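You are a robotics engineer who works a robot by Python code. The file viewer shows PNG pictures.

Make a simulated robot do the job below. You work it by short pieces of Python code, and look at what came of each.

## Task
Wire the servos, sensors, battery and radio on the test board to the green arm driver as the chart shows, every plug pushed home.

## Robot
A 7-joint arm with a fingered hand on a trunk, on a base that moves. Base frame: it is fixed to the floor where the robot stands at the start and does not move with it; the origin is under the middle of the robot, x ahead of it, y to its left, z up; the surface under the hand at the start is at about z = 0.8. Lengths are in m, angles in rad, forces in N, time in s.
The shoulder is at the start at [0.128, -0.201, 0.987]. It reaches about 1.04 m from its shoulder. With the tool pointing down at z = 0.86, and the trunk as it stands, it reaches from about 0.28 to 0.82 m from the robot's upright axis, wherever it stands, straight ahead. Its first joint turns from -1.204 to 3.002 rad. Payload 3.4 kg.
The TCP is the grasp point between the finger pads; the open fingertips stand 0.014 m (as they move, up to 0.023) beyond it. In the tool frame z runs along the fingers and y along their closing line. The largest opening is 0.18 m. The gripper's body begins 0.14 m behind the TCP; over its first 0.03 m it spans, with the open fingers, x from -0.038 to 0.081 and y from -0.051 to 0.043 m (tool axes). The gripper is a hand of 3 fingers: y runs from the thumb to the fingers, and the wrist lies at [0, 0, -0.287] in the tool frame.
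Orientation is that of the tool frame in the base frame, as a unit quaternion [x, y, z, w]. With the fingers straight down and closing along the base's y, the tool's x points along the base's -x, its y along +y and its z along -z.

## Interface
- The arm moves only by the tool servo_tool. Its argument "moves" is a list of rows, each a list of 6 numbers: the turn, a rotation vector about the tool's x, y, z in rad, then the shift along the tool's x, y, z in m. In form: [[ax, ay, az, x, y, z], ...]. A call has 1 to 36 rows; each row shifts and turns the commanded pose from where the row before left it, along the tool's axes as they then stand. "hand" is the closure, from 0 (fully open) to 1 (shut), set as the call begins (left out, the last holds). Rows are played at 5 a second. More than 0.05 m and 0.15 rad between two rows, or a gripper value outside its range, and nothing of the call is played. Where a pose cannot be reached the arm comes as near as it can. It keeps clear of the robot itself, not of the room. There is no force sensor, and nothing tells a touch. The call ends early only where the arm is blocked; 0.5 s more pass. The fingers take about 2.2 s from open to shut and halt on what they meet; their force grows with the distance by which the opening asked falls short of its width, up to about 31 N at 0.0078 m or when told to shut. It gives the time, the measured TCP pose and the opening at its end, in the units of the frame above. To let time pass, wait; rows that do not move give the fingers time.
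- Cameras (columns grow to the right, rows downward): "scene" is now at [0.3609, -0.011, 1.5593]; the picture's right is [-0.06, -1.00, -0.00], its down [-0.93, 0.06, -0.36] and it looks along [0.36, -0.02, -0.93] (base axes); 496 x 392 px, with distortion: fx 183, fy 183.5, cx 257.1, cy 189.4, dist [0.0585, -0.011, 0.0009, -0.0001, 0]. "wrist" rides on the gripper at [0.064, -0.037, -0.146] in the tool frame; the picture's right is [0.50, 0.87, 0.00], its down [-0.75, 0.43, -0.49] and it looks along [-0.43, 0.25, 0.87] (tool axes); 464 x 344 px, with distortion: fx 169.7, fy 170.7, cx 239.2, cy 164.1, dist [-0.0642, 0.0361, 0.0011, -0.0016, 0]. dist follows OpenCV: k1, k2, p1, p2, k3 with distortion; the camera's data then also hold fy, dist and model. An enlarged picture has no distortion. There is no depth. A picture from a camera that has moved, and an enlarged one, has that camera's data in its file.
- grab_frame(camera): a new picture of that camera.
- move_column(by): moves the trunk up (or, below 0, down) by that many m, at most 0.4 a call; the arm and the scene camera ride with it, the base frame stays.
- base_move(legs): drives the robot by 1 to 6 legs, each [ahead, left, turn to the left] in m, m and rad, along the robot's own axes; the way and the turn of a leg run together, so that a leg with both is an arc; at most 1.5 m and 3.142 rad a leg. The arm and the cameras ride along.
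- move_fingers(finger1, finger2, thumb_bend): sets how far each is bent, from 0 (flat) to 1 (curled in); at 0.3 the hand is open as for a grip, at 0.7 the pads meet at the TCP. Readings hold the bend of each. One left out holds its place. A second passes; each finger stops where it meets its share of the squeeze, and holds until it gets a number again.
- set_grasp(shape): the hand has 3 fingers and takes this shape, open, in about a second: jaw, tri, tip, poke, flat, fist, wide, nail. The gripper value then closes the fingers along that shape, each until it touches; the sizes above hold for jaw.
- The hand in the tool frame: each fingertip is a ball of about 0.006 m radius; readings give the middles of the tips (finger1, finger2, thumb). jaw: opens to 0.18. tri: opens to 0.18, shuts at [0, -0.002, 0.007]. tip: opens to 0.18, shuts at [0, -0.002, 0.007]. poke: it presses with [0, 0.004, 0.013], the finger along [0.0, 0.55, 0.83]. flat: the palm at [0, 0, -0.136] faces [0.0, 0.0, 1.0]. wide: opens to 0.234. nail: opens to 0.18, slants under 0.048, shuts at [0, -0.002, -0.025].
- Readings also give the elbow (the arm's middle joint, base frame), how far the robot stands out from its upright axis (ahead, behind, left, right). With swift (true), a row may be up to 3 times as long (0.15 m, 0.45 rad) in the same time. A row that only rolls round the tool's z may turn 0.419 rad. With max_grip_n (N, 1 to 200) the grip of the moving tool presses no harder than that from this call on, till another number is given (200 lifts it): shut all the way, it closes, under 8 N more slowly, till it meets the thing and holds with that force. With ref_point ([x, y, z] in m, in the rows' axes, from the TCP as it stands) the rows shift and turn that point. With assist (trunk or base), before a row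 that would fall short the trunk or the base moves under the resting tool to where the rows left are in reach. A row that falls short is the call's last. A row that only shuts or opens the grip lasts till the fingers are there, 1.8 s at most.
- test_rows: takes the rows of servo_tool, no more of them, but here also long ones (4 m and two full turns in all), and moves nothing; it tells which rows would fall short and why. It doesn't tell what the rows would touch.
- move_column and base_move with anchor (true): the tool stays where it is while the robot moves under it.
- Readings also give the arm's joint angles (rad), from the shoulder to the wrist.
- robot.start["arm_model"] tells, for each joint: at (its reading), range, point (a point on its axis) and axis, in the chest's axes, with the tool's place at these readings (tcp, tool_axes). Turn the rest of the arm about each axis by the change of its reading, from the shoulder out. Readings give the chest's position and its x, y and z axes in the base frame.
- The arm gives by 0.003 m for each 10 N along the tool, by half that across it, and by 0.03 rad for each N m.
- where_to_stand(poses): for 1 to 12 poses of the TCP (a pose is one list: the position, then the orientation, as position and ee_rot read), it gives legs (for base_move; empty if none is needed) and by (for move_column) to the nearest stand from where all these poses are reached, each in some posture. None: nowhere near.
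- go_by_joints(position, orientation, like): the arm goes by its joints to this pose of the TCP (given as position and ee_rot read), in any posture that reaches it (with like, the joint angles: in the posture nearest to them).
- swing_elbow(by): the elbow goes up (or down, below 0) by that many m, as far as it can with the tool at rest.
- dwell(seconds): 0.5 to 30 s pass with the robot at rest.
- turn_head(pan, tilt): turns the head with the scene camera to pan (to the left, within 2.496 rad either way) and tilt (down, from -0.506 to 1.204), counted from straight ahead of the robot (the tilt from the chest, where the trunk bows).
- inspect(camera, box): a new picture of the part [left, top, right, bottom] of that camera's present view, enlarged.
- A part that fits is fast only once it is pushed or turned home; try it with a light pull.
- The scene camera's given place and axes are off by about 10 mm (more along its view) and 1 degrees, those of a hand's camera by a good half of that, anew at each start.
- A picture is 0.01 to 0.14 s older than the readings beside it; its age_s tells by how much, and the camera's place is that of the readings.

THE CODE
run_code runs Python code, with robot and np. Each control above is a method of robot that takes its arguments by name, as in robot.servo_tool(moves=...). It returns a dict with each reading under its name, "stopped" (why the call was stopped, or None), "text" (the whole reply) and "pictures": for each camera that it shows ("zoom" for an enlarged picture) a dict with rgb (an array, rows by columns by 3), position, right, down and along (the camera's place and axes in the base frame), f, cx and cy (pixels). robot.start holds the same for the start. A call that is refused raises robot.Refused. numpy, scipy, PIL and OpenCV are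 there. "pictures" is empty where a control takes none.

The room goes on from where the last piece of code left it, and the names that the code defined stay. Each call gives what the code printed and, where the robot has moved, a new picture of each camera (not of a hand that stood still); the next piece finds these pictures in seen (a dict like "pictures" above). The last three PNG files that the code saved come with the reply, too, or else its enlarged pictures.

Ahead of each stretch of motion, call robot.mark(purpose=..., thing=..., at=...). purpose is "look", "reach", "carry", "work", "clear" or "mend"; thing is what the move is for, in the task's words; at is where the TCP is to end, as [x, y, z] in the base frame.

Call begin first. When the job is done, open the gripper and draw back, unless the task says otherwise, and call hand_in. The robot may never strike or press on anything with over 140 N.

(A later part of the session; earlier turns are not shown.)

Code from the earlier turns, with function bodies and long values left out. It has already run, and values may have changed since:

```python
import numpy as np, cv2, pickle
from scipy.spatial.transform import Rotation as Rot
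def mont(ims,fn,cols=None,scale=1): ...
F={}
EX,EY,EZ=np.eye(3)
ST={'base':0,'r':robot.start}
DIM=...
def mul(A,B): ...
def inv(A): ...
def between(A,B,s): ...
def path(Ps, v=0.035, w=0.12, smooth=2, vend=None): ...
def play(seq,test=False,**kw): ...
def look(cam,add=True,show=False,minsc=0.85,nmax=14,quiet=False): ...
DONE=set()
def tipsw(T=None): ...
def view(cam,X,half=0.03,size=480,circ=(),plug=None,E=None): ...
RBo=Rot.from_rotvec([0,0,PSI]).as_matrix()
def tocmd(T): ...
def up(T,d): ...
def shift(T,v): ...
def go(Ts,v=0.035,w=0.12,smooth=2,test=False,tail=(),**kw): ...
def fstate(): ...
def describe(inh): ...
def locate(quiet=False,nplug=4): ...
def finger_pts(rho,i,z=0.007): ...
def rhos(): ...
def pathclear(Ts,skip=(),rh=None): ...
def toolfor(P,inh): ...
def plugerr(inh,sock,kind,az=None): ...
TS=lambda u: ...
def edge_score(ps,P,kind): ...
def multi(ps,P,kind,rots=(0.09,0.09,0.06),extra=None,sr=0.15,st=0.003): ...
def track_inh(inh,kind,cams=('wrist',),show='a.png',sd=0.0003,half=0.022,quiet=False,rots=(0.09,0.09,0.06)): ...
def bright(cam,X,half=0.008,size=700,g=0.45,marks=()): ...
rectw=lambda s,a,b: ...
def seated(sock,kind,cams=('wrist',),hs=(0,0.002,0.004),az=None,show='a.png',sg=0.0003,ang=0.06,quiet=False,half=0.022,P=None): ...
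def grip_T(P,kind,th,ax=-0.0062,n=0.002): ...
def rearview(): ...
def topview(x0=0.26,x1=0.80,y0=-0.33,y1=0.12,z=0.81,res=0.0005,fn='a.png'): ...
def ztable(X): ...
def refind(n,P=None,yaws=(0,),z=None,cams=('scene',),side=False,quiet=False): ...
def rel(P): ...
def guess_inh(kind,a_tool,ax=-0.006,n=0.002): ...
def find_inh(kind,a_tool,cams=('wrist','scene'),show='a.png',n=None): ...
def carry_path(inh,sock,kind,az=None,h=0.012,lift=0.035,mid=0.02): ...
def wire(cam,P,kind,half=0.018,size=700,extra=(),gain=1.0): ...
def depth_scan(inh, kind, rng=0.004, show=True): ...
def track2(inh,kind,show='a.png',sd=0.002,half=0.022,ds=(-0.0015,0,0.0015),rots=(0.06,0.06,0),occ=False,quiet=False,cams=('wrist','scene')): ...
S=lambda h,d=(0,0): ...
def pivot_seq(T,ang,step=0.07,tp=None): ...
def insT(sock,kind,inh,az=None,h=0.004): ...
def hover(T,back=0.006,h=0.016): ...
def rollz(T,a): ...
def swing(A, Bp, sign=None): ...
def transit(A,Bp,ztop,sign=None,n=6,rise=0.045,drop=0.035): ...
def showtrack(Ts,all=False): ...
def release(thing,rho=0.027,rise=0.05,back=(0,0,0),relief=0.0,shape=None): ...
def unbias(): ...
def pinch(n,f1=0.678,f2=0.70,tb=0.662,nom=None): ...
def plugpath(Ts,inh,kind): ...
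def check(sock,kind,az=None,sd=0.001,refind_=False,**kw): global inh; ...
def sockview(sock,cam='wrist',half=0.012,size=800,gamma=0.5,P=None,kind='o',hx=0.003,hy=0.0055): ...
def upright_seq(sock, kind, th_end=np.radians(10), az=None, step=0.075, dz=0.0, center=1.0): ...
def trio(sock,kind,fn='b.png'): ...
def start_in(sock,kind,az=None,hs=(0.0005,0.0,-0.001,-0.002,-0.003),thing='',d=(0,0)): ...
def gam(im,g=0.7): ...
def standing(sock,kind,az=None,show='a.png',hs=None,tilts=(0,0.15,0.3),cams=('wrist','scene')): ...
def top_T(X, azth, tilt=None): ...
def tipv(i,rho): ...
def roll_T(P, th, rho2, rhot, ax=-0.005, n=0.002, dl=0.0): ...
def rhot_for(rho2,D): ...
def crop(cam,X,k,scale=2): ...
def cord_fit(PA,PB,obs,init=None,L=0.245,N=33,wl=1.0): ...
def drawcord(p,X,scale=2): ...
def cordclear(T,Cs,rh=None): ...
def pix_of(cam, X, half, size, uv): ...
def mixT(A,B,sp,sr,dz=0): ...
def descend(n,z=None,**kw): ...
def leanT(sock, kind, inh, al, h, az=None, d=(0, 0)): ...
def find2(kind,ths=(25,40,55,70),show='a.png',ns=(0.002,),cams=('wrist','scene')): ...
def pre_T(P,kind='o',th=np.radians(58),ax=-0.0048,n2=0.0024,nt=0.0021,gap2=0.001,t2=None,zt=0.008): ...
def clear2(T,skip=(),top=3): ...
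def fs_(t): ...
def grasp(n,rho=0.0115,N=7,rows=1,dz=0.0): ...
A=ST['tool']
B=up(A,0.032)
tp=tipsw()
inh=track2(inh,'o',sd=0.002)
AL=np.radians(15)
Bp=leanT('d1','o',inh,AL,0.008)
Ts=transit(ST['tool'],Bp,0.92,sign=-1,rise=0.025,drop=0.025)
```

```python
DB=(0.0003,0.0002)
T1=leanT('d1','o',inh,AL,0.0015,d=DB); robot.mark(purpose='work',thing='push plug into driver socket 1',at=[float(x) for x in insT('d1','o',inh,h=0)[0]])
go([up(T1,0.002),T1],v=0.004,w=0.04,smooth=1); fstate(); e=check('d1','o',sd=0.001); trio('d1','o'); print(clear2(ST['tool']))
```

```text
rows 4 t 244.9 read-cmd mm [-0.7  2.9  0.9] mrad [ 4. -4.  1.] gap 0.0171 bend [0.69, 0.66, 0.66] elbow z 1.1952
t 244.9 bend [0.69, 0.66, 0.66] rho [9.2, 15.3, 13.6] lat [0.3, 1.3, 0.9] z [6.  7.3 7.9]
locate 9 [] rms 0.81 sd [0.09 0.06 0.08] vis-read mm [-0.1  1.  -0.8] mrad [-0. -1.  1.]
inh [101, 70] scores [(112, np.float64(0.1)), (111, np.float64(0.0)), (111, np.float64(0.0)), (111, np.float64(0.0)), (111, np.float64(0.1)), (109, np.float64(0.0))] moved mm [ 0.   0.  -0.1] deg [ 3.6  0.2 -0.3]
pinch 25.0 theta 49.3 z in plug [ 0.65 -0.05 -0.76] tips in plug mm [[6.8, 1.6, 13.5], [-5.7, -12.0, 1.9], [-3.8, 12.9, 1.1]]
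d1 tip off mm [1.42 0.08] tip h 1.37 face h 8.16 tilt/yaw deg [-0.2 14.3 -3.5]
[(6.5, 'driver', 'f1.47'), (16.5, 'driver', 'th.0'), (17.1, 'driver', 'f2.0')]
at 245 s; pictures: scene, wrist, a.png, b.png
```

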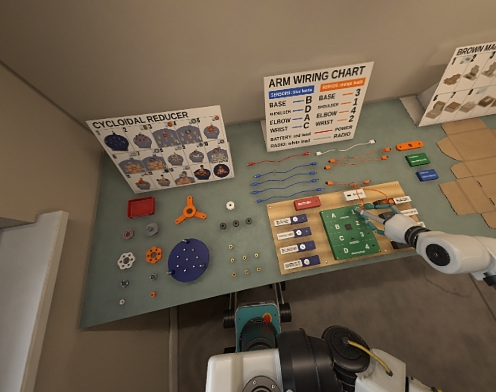

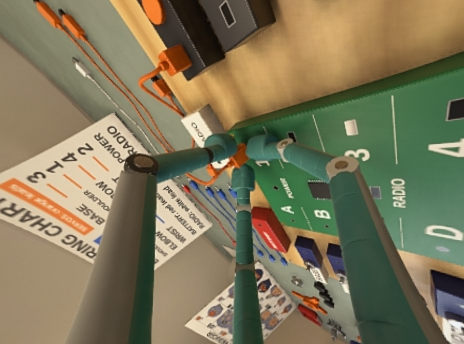

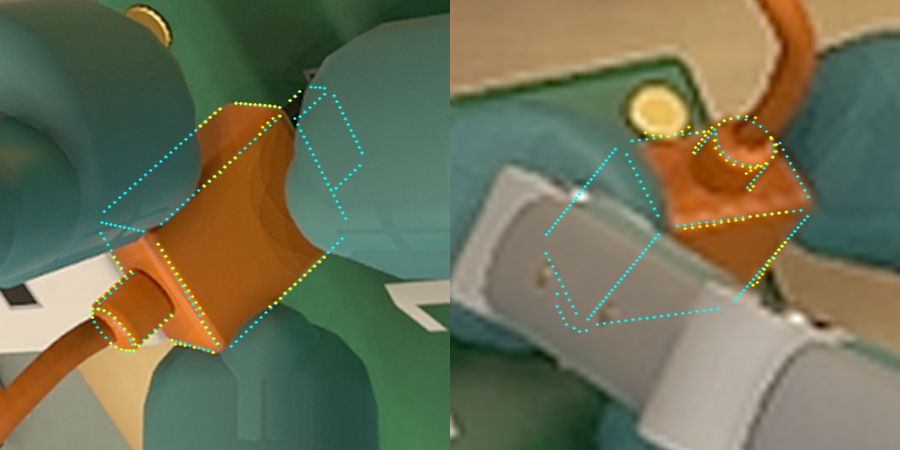

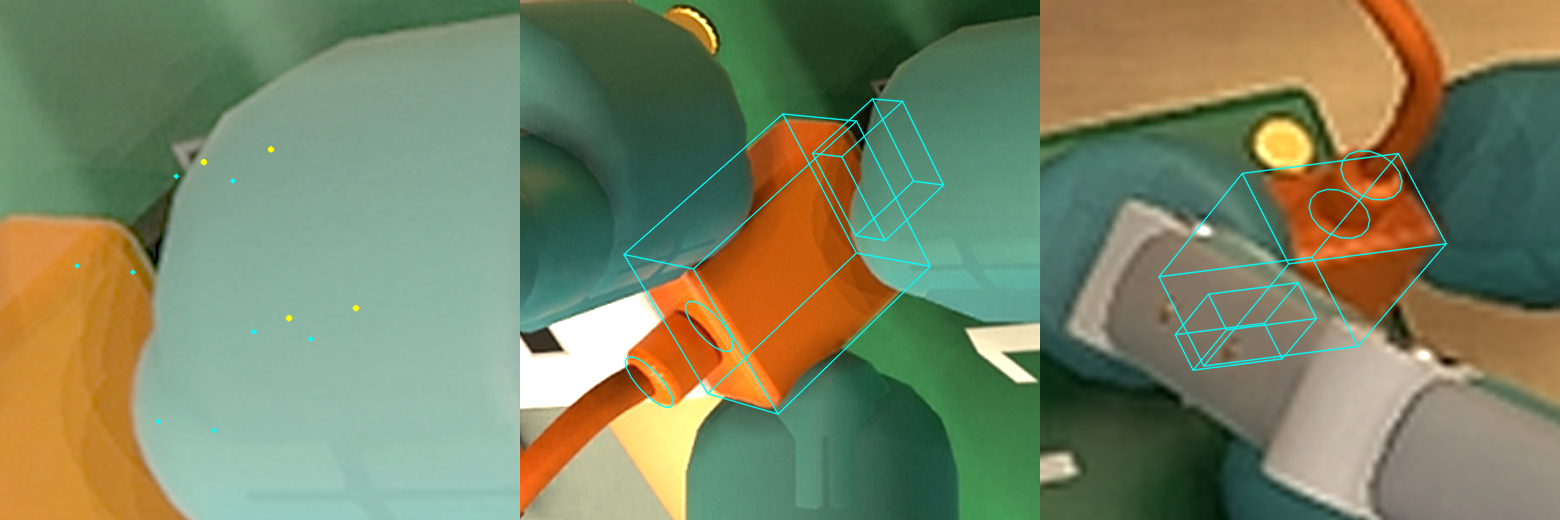

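```python
seq=[leanT('d1','o',inh,AL,h,d=(DB[0]+0.13*min(h,0),DB[1])) for h in (0.0012,0.0004,-0.0005,-0.0014,-0.0022)]
play([tocmd(T) for T in seq]); fstate(); e=check('d1','o',sd=0.001); trio('d1','o'); print(clear2(ST['tool']))
```

```text
rows 5 t 246.0 read-cmd mm [-1.8  2.6  1.9] mrad [ 3.  1. -2.] gap 0.0176 bend [0.69, 0.66, 0.66] elbow z 1.1783
t 246.0 bend [0.69, 0.66, 0.66] rho [9.2, 15.3, 13.6] lat [0.3, 1.3, 0.9] z [6.  7.3 7.9]
locate 6 ['radT', 'batT'] rms 0.57 sd [0.11 0.07 0.13] vis-read mm [ 1.2  1.2 -1.1] mrad [ 1. -2.  2.]
inh [100, 70] scores [(108, np.float64(-0.4)), (108, np.float64(-0.4)), (107, np.float64(-0.4)), (106, np.float64(-0.4)), (106, np.float64(-0.4)), (105, np.float64(-0.4))] moved mm [-0.9  0.3 -0.2] deg [0.4 1.  0. ]
pinch 25.0 theta 48.3 z in plug [ 0.67 -0.05 -0.74] tips in plug mm [[7.5, 1.4, 13.8], [-4.8, -12.3, 2.0], [-2.9, 12.6, 1.1]]
d1 tip off mm [ 0.82 -0.17] tip h -0.79 face h 5.99 tilt/yaw deg [-0.  14.3 -0.5]
[(3.9, 'driver', 'f1.47'), (13.4, 'driver', 'th.0'), (14.3, 'driver', 'f2.0')]
at 246 s; pictures: scene, wrist, a.png, b.png
```

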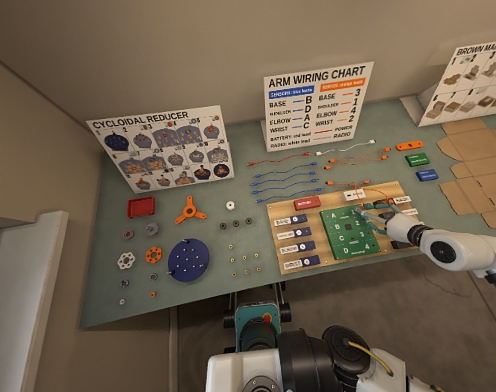

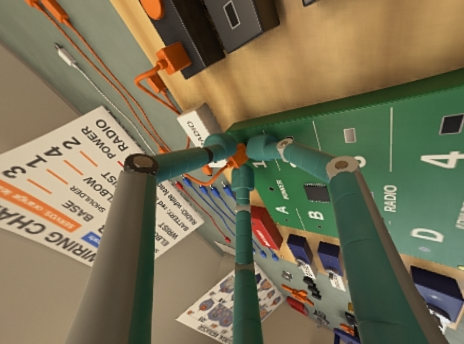

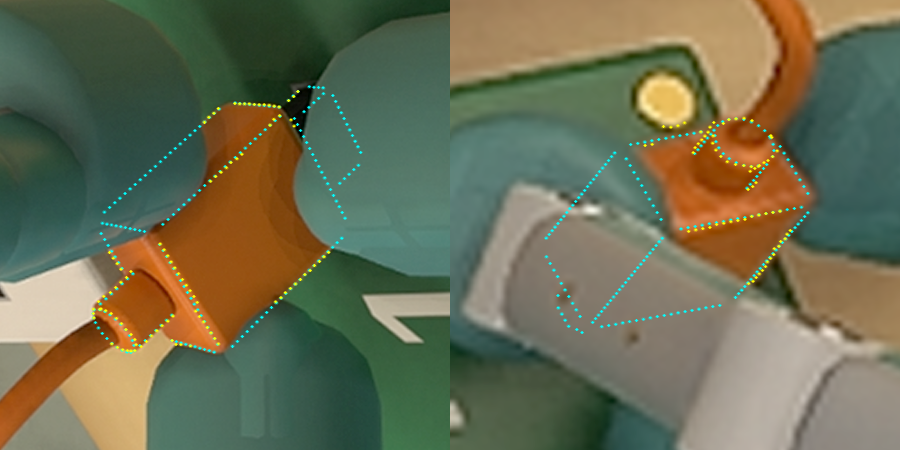

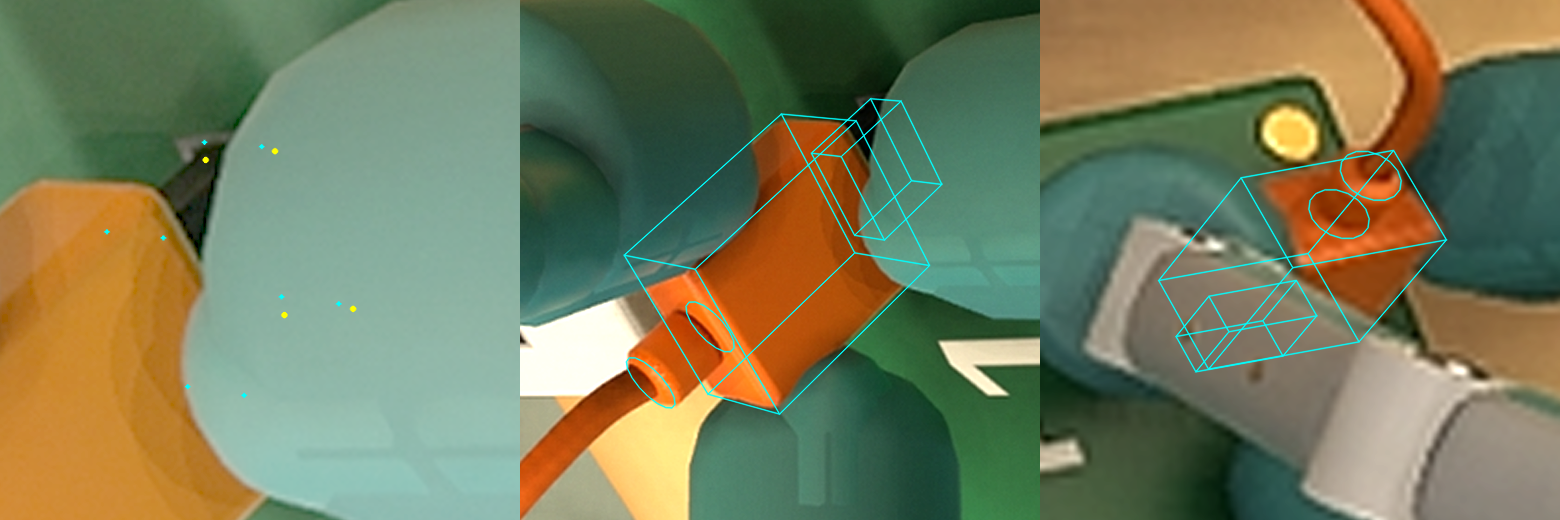

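```python
C=ST['cmd']; X=RBo[:,0]
seq=[shift(C,-X*0.0005+EZ*0.0002),shift(C,-X*0.0008+EZ*0.0002),shift(C,-X*0.001-EZ*0.0006),shift(C,-X*0.0013-EZ*0.0014)]
play(seq,max_grip_n=13); fstate(); e=check('d1','o',sd=0.001); trio('d1','o'); print(clear2(ST['tool']))
```

```text
rows 4 t 247.1 read-cmd mm [-1.8  3.7  2. ] mrad [ 3. -1.  1.] gap 0.0159 bend [0.72, 0.67, 0.66] elbow z 1.1802
t 247.1 bend [0.72, 0.67, 0.66] rho [0.1, 13.4, 12.5] lat [0.5, -2.2, -0.2] z [2.  6.1 6.6]
locate 10 [] rms 0.52 sd [0.07 0.04 0.07] vis-read mm [ 0.4  0.5 -0.6] mrad [ 1. -2. -1.]
inh [61, 46] scores [(69, np.float64(-0.9)), (67, np.float64(-1.0)), (67, np.float64(-0.9)), (67, np.float64(-0.9)), (67, np.float64(-0.8)), (66, np.float64(-0.9))] moved mm [-0.8  0.5  0.4] deg [-5.8  3.9  4.9]
pinch 23.5 theta 44.7 z in plug [ 0.71 -0.04 -0.7 ] tips in plug mm [[-1.9, -0.7, 10.2], [-3.2, -12.7, 3.7], [-2.5, 10.7, 2.4]]
d1 tip off mm [-0.2  -1.49] tip h -0.86 face h 6.01 tilt/yaw deg [-4.3 10.2  5.8]
[(10.3, 'driver', 'f1.47'), (13.4, 'driver', 'th.0'), (14.0, 'driver', 'f2.0')]
at 248 s; pictures: scene, wrist, a.png, b.png
```

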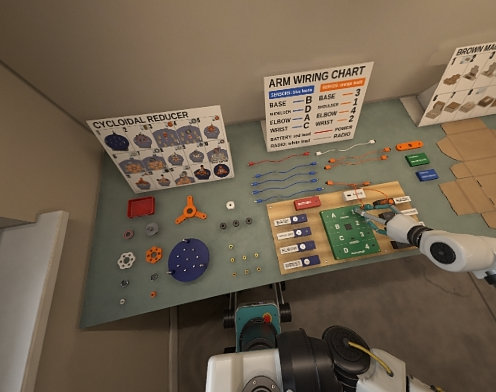

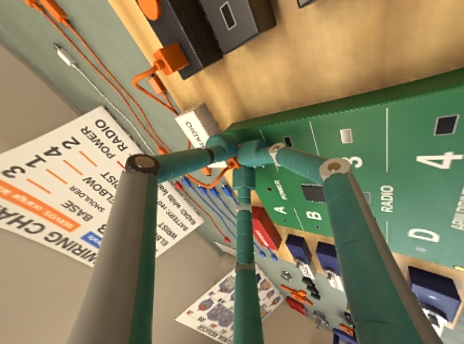

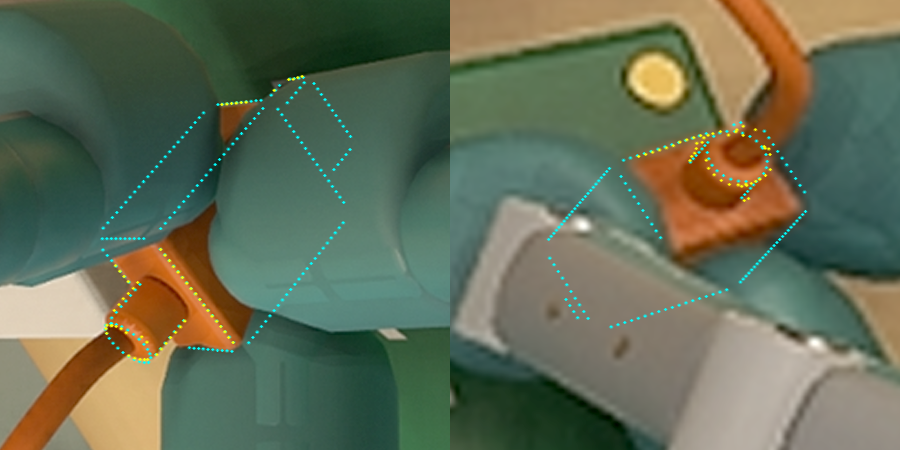

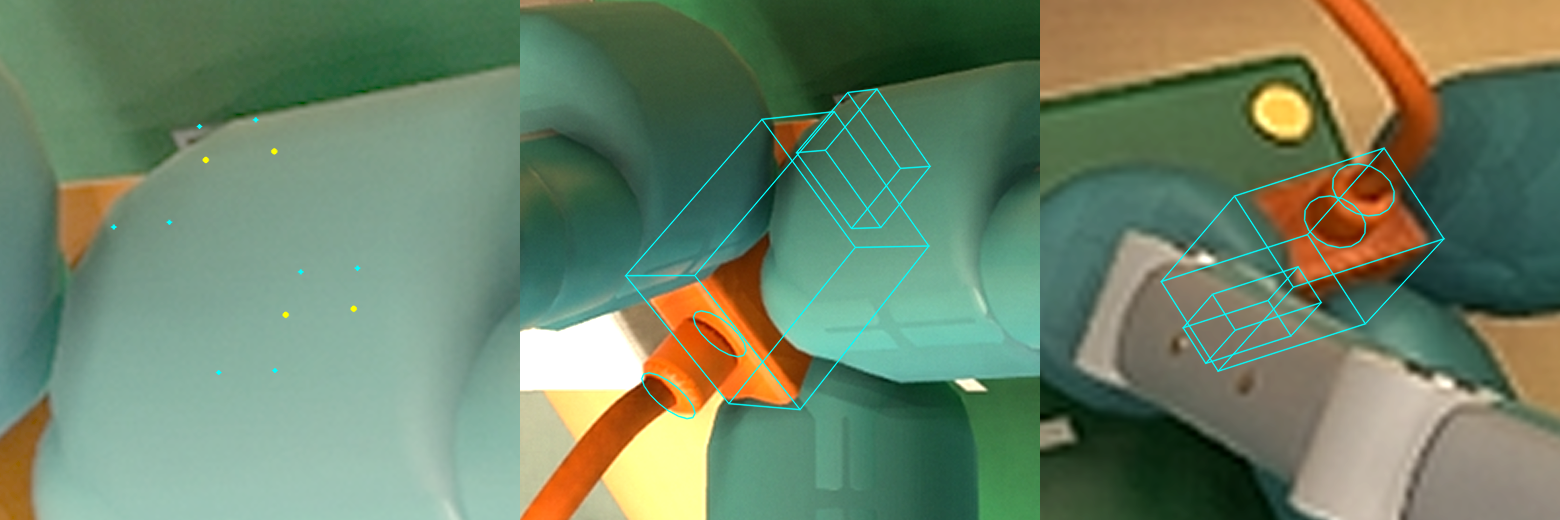

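```python
P=mul(ST['tool'],inh)
Ps,h=standing('d1','o',hs=(0.006,),tilts=(0.1,0.2))
describe(mul(inv(ST['tool']),Ps))
mont([gam(view('wrist',P[0],0.02,700)),gam(view('scene',P[0],0.02,700))],'b.png')
```

```text
d1 face h mm 5.39 off [ 1.92 -0.66] tilt/yaw [-2.5  5.8  5.1] [61, 52] [65, 63, 45, 36, 33]
theta 40.1 z in plug [ 0.76 -0.03 -0.64] tips in plug mm [[-3.1, -0.4, 10.7], [-3.6, -12.6, 4.4], [-3.3, 10.8, 2.8]]
at 248 s; pictures: a.png, b.png
```

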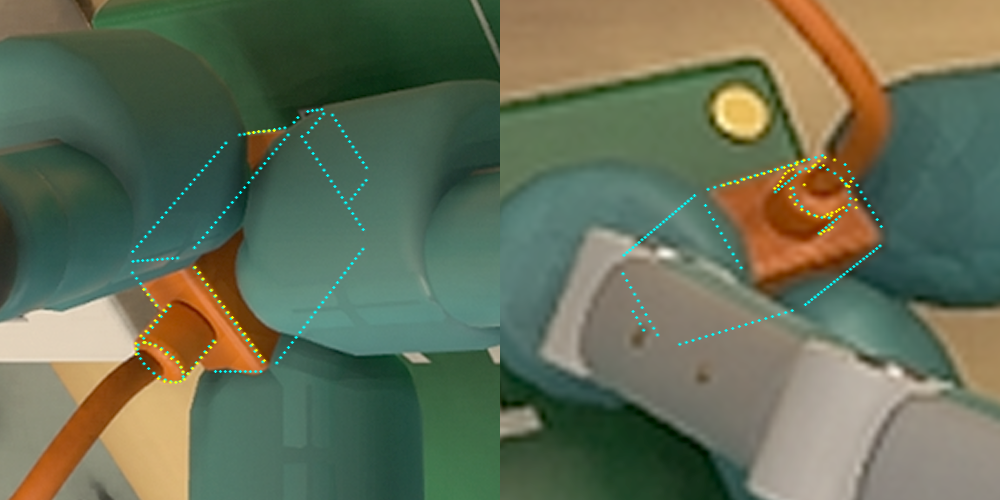

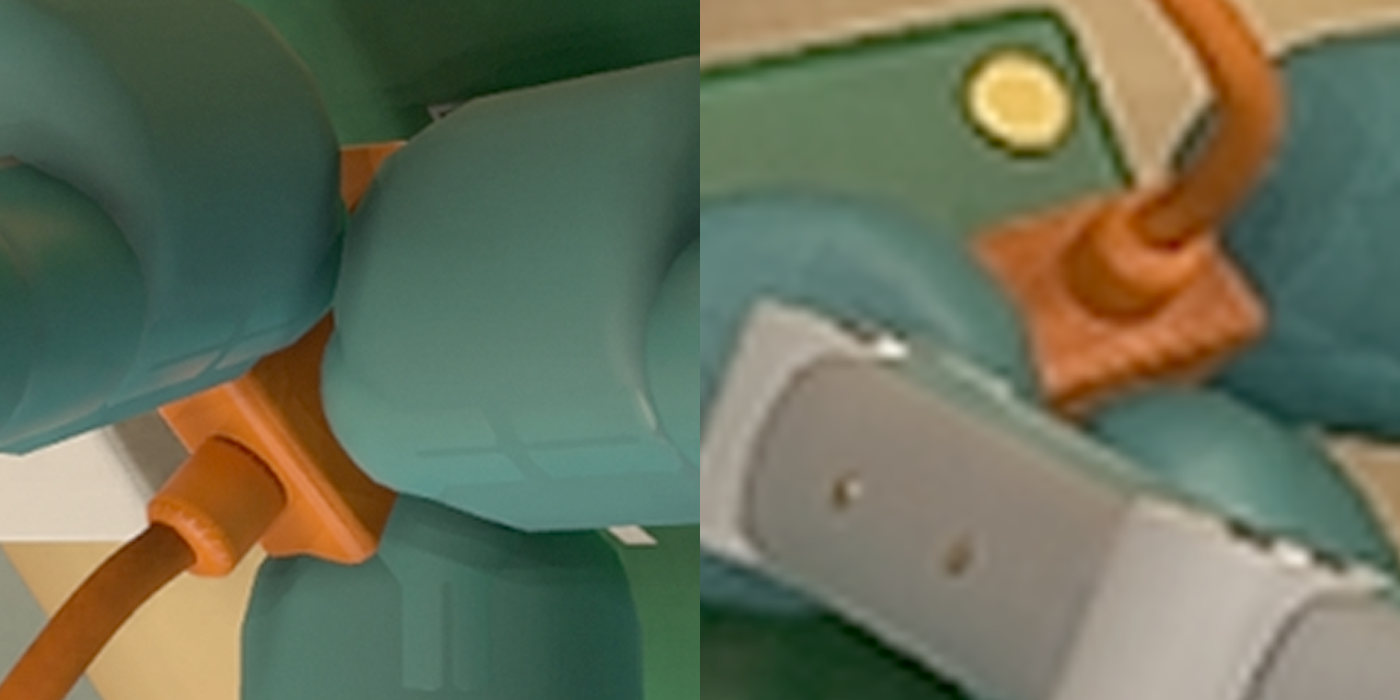

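```python
def about(T,c,rv): R=Rot.from_rotvec(rv).as_matrix(); return c+R@(T[0]-c),R@T[1]
def rear(P,sock,kind): 
    e=RBo.T@(P[0]-P[1][:,0]*DIM[kind]['L']/2-F[sock]); print('rear off mm',(e[:2]*1e3).round(2),'gap if upright',round((np.linalg.norm(e)-DIM[kind]['L'])*1e3,2)); return e
rear(mul(ST['tool'],inh),'d1','o'); rear(Ps,'d1','o')
c=F['d1']-EZ*0.0005; rv=RBo@np.radians([0.5,-9,-3.5]); A=ST['tool']
seq=[about(A,c,rv*k) for k in (0.2,0.5,0.8,1)]; seq+=[up(seq[-1],-0.001),up(seq[-1],-0.002)]
print(clear2(seq[-1]))
ih=mul(inv(ST['tool']),between(mul(ST['tool'],inh),Ps,0.4)); inh=ih
play([tocmd(T) for T in seq]); fstate(); e=check('d1','o',sd=0.001); trio('d1','o'); rear(mul(ST['tool'],inh),'d1','o'); print(clear2(ST['tool']))
```

```text
rear off mm [4.43 0.73] gap if upright 6.04
rear off mm [4.4  0.57] gap if upright 5.66
[(4.8, 'driver', 'f1.47'), (11.3, 'driver', 'th.0'), (11.9, 'driver', 'f2.0')]
rows 6 t 250.0 read-cmd mm [-1.   3.2  3.5] mrad [-5. -6.  1.] gap 0.0154 bend [0.73, 0.67, 0.66] elbow z 1.1699
t 250.0 bend [0.73, 0.67, 0.66] rho [-1.7, 14.6, 13.6] lat [-0.0, 0.8, -0.0] z [1.8 5.8 6.9]
locate 9 [] rms 0.52 sd [0.08 0.06 0.07] vis-read mm [ 0.1  0.4 -1.7] mrad [2. 1. 2.]
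inh [62, 49] scores [(66, np.float64(-0.3)), (65, np.float64(-0.3)), (63, np.float64(-0.3)), (63, np.float64(0.1)), (60, np.float64(0.6)), (59, np.float64(0.7))] moved mm [-0.7  0.4 -0.2] deg [ 3.1 -4.3 -2.8]
pinch 24.1 theta 47.0 z in plug [ 0.68 -0.04 -0.73] tips in plug mm [[-2.3, 0.1, 9.6], [-4.3, -12.6, 3.0], [-2.5, 11.5, 1.8]]
d1 tip off mm [-0.12 -1.58] tip h -1.87 face h 5.12 tilt/yaw deg [-0.9  3.7 -1.4]
rear off mm [ 1.62 -1.2 ] gap if upright 5.16
[(6.5, 'driver', 'f1.47'), (12.0, 'driver', 'th.0'), (12.9, 'driver', 'f2.0')]
at 250 s; pictures: scene, wrist, a.png, b.png
```

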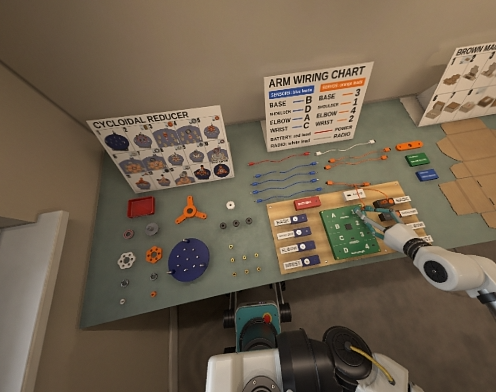

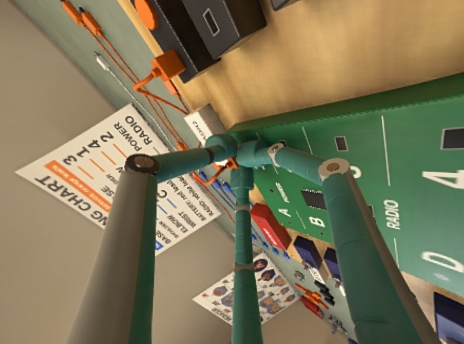

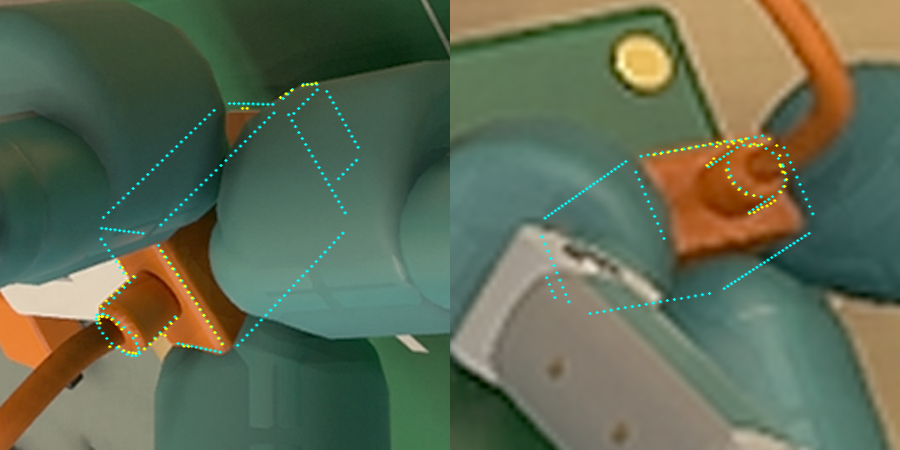

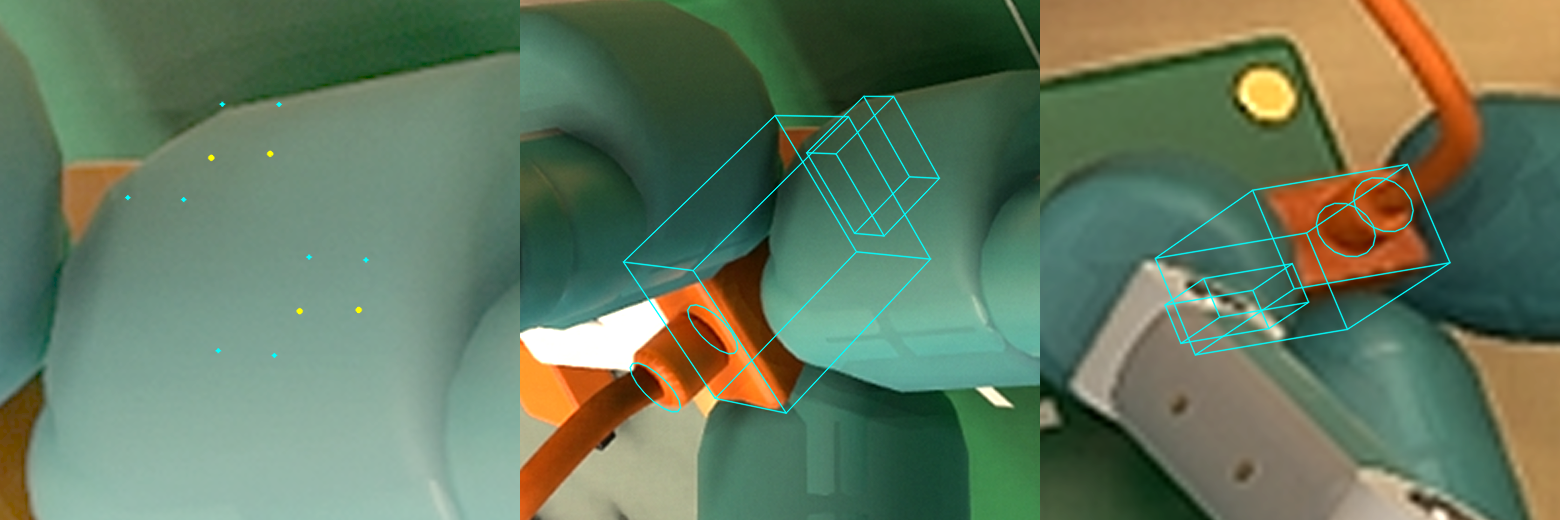

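```python
Ps,h=seated('d1','o',cams=('wrist','scene'),hs=(0.003,0.005,0.0065),sg=0.001,ang=0.15,P=mul(ST['tool'],inh)); rear(Ps,'d1','o'); describe(mul(inv(ST['tool']),Ps))
mont([wire('wrist',Ps,'o',0.02,gain=1.6),wire('scene',Ps,'o',0.02,gain=1.2)],'b.png')
```

```text
d1 seated: face h mm 4.64 off [ 1.64 -0.1 ] tilt/yaw [2.4 0.  0.8] [61, 50] scores [(73, np.float64(4.6)), (71, np.float64(4.5)), (59, np.float64(5.0)), (58, np.float64(5.0))]
rear off mm [ 1.67 -1.14] gap if upright 4.7
theta 43.3 z in plug [ 0.73  0.03 -0.69] tips in plug mm [[-3.4, 0.2, 10.1], [-4.2, -12.3, 3.0], [-3.7, 11.8, 2.8]]
at 250 s; pictures: a.png, b.png
```

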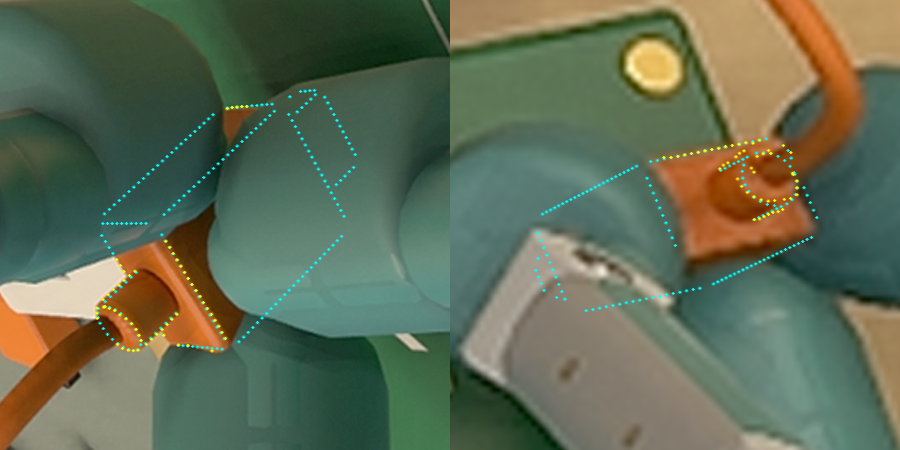

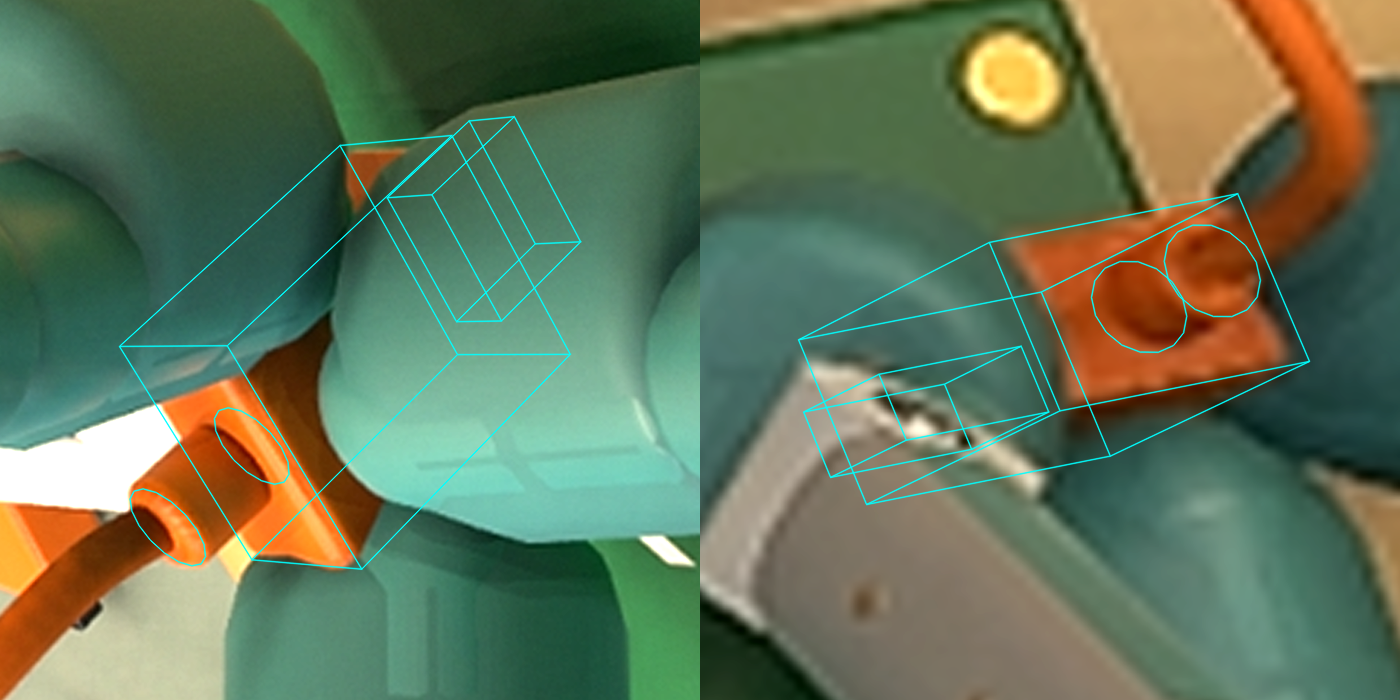

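```python
inh=mul(inv(ST['tool']),Ps); C=ST['cmd']; dxy=RBo@np.array([-0.0011,0.0011,0])
seq=[shift(C,dxy*min(1,0.6*(i+1))-EZ*z) for i,z in enumerate((0.0006,0.0018,0.003,0.0042,0.0054,0.0062))]
play(seq); fstate(); locate(); look('scene',add=False,quiet=True)
Ps,h=seated('d1','o',cams=('wrist','scene'),hs=(0,0.002,0.004),sg=0.001,ang=0.15,P=mul(ST['tool'],inh)); rear(Ps,'d1','o'); describe(mul(inv(ST['tool']),Ps)); print(clear2(ST['tool']))
mont([wire('wrist',Ps,'o',0.02,gain=1.6),wire('scene',Ps,'o',0.02,gain=1.2)],'b.png')
```

```text
rows 6 t 251.4 read-cmd mm [-1.8  1.2  5.4] mrad [-5. -9. -1.] gap 0.0155 bend [0.73, 0.67, 0.66] elbow z 1.1688
t 251.4 bend [0.73, 0.67, 0.66] rho [-1.7, 13.4, 13.0] lat [-0.0, 1.5, 0.2] z [1.8 6.4 7.1]
locate 9 [] rms 0.67 sd [0.08 0.06 0.07] vis-read mm [ 0.7  1.6 -2.2] mrad [2. 1. 3.]
d1 seated: face h mm 1.31 off [-0.54  0.85] tilt/yaw [3.7 2.7 0.7] [55, 56] scores [(59, np.float64(1.3)), (59, np.float64(1.3)), (58, np.float64(1.3)), (50, np.float64(1.8))]
rear off mm [ 0.44 -0.51] gap if upright 1.26
theta 46.1 z in plug [ 0.69  0.04 -0.72] tips in plug mm [[-1.5, 0.7, 9.9], [-2.0, -10.4, 2.3], [-2.0, 11.9, 2.7]]
[(1.6, 'driver', 'f1.47'), (6.8, 'driver', 'th.0'), (7.3, 'driver', 'f2.0')]
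at 252 s; pictures: scene, wrist, a.png, b.png
```

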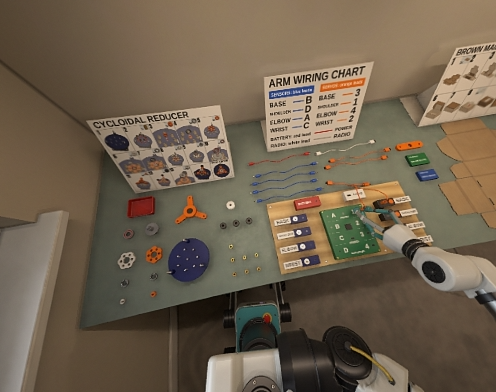

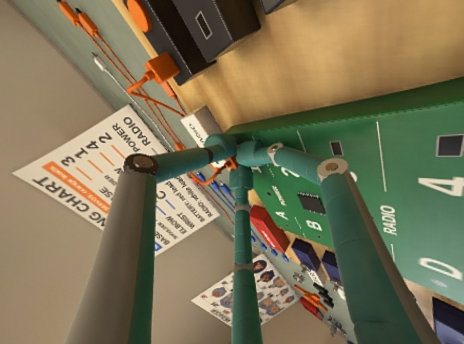

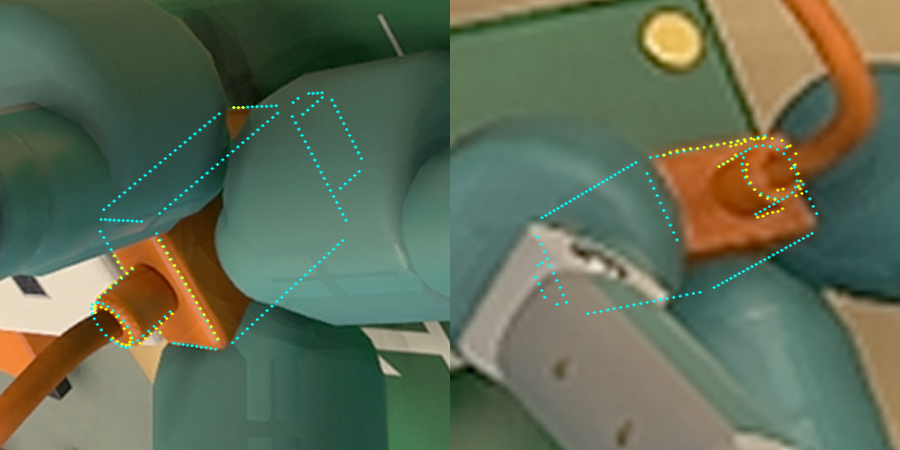

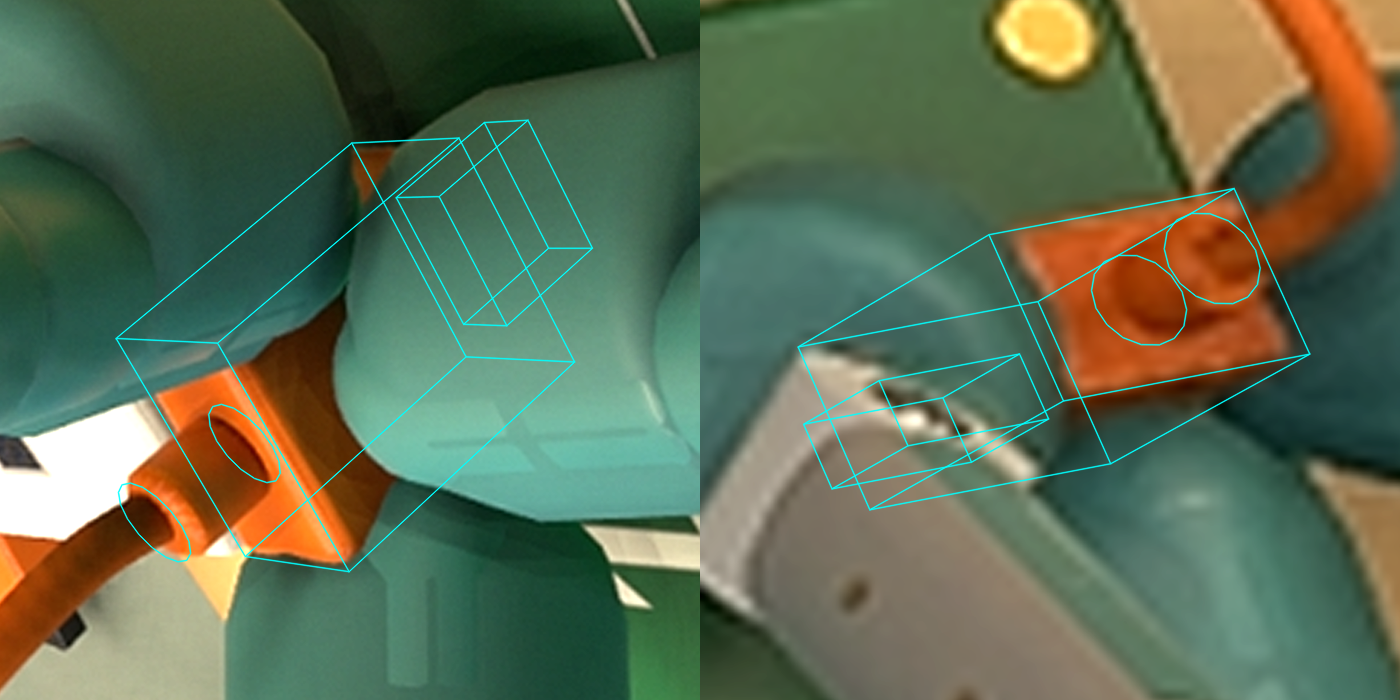

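```python
inh=mul(inv(ST['tool']),Ps); A=ST['tool']; sq=pivot_seq(A,np.radians(22),0.08); n=len(sq)
seq=[up(T,0.002*min(1,(i+1)/2)) for i,T in enumerate(sq)]+[up(sq[-1],z) for z in(0.0005,-0.001,-0.002)]
print(play([tocmd(T) for T in seq],test=True))
play([tocmd(T) for T in seq]); fstate(); locate(); look('scene',add=False,quiet=True)
Ps,h=seated('d1','o',cams=('wrist','scene'),hs=(0,0.001,0.002),sg=0.0005,ang=0.08); rear(Ps,'d1','o'); describe(mul(inv(ST['tool']),Ps)); print(clear2(ST['tool']))
mont([wire('wrist',Ps,'o',0.02,gain=1.6),wire('scene',Ps,'o',0.02,gain=1.2)],'b.png')
```

```text
every row is in reach
rows 9 t 254.0 read-cmd mm [-0.1  3.2  4.6] mrad [-3. -8.  1.] gap 0.0167 bend [0.72, 0.67, 0.66] elbow z 1.2108
t 254.0 bend [0.72, 0.67, 0.66] rho [-1.0, 13.1, 13.5] lat [-0.6, 1.2, 0.2] z [1.6 6.2 5.7]
locate 7 [] rms 0.57 sd [0.11 0.07 0.09] vis-read mm [-0.6  0.2 -1.5] mrad [ 1.  0. -1.]
d1 seated: face h mm -1.04 off [-0.23  0.28] tilt/yaw [-0.4  3.5  1.6] [55, 0] scores [(34, np.float64(-1.1)), (33, np.float64(-1.1)), (32, np.float64(-1.0))]
rear off mm [0.93 0.44] gap if upright -1.05
theta 25.1 z in plug [ 0.91 -0.02 -0.42] tips in plug mm [[-4.2, 1.1, 10.2], [-3.0, -10.3, 2.6], [-2.7, 12.2, 3.2]]
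[(5.7, 'driver', 'f2.0'), (6.0, 'driver', 'th.0'), (7.4, 'driver', 'f1.47')]
at 254 s; pictures: scene, wrist, a.png, b.png
```

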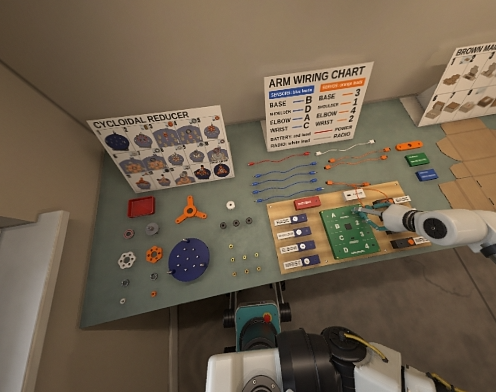

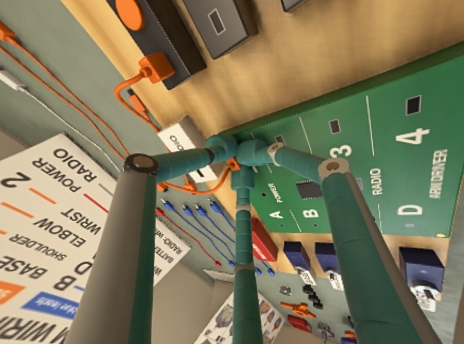

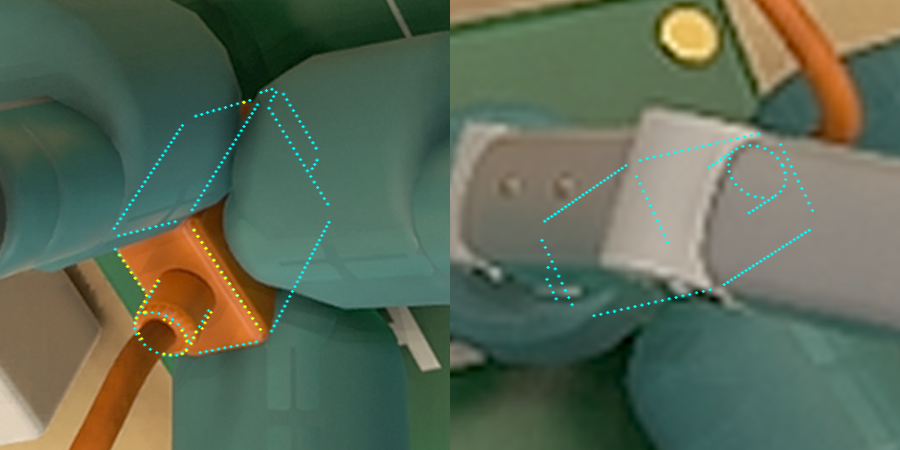

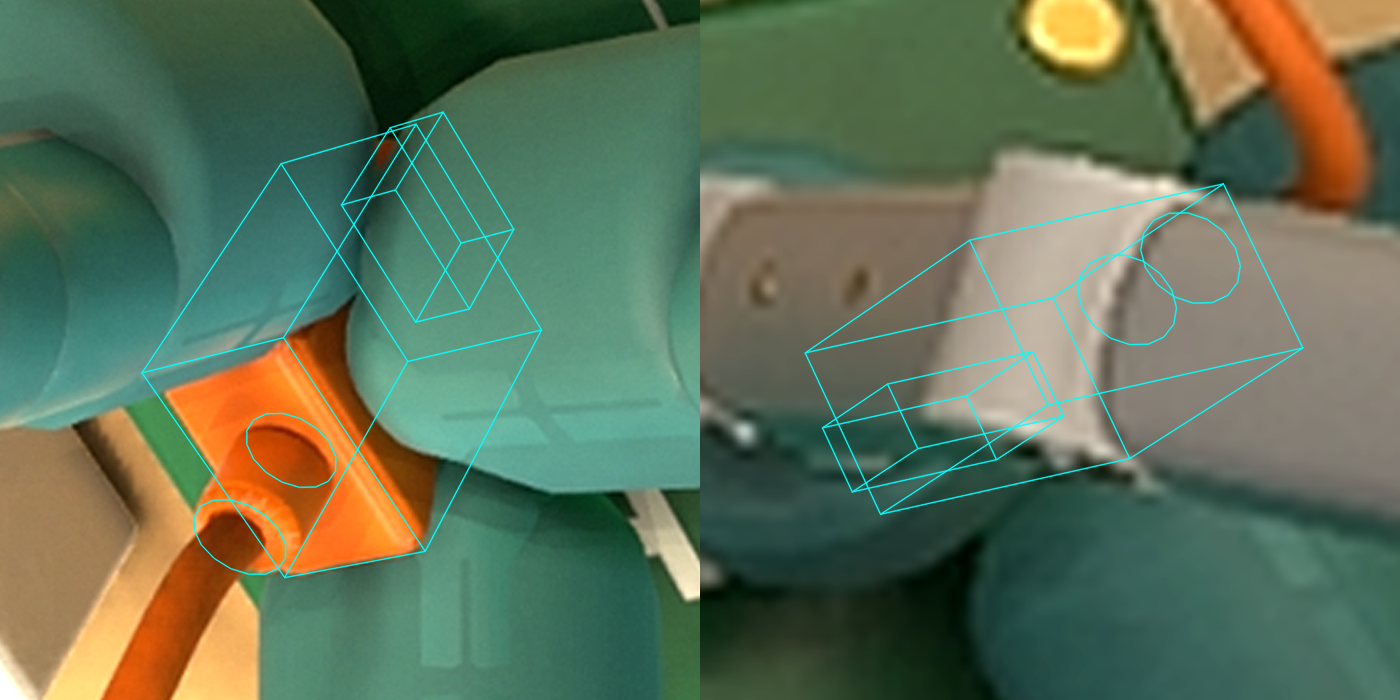

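```python
im=topview(0.40,0.82,-0.36,0.10,0.805,0.0005,'c.png')
```

```text
at 254 s; pictures: c.png
```

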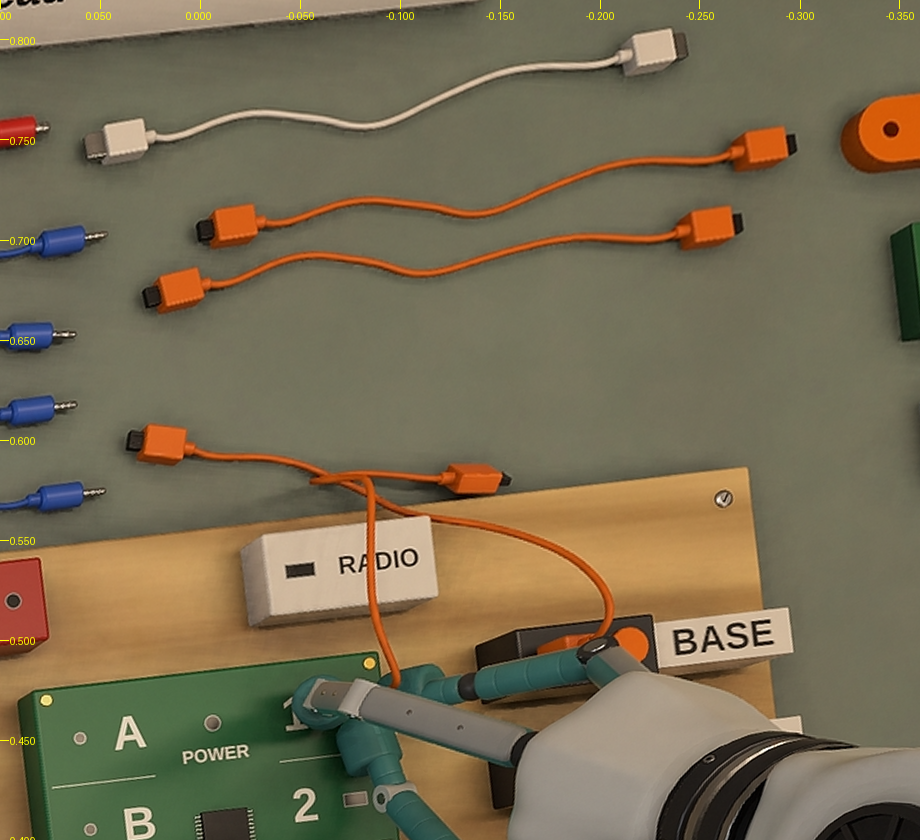

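```python
def pull_release(sock,kind,rho=0.02,rise=0.04,back=(0,0,0),load=0.003,N=4):
    A=ST['tool']; C=ST['cmd']; robot.mark(purpose='work',thing='light pull on the plug in '+sock,at=[float(x) for x in A[0]+EZ*0.002])
    play([up(C,load*0.6),up(C,load),up(C,load+0.001),up(C,load+0.002)],max_grip_n=N); fstate(); ST['tool']=up(A,0.002)
    release('plug in '+sock,rho=rho,rise=rise,back=back); DONE.add(sock); locate(); look('scene',add=False,quiet=True)
    return seated(sock,kind,cams=('wrist',),hs=(0,0.001,0.003))
Ps,h=pull_release('d1','o',rho=0.021,rise=0.045)
mont([wire('wrist',Ps,'o',0.025,gain=1.5),gam(view('scene',np.array([0.58,-0.12,0.805]),0.06,700))],'b.png')
```

```text
rows 4 t 255.4 read-cmd mm [-2.   3.9  1.1] mrad [-3. -2.  1.] gap 0.0155 bend [0.7, 0.66, 0.66] elbow z 1.2108
t 255.4 bend [0.7, 0.66, 0.66] rho [6.8, 14.2, 13.4] lat [-0.5, 0.1, -0.7] z [4.9 7.4 7.6]
rows 6 t 258.1 read-cmd mm [-0.7  3.   0.4] mrad [-3.  5.  0.] gap 0.0317 bend [0.63, 0.63, 0.63] elbow z 1.2222
locate 9 [] rms 0.64 sd [0.13 0.11 0.11] vis-read mm [-0.4  1.3 -2.1] mrad [ 2. -4.  2.]
d1 seated: face h mm 0.48 off [-0.02 -0.08] tilt/yaw [ 0.7 -1.1  0.5] [180] scores [(130, np.float64(0.5)), (129, np.float64(0.5)), (129, np.float64(0.5))]
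at 258 s; pictures: scene, wrist, a.png, b.png
```

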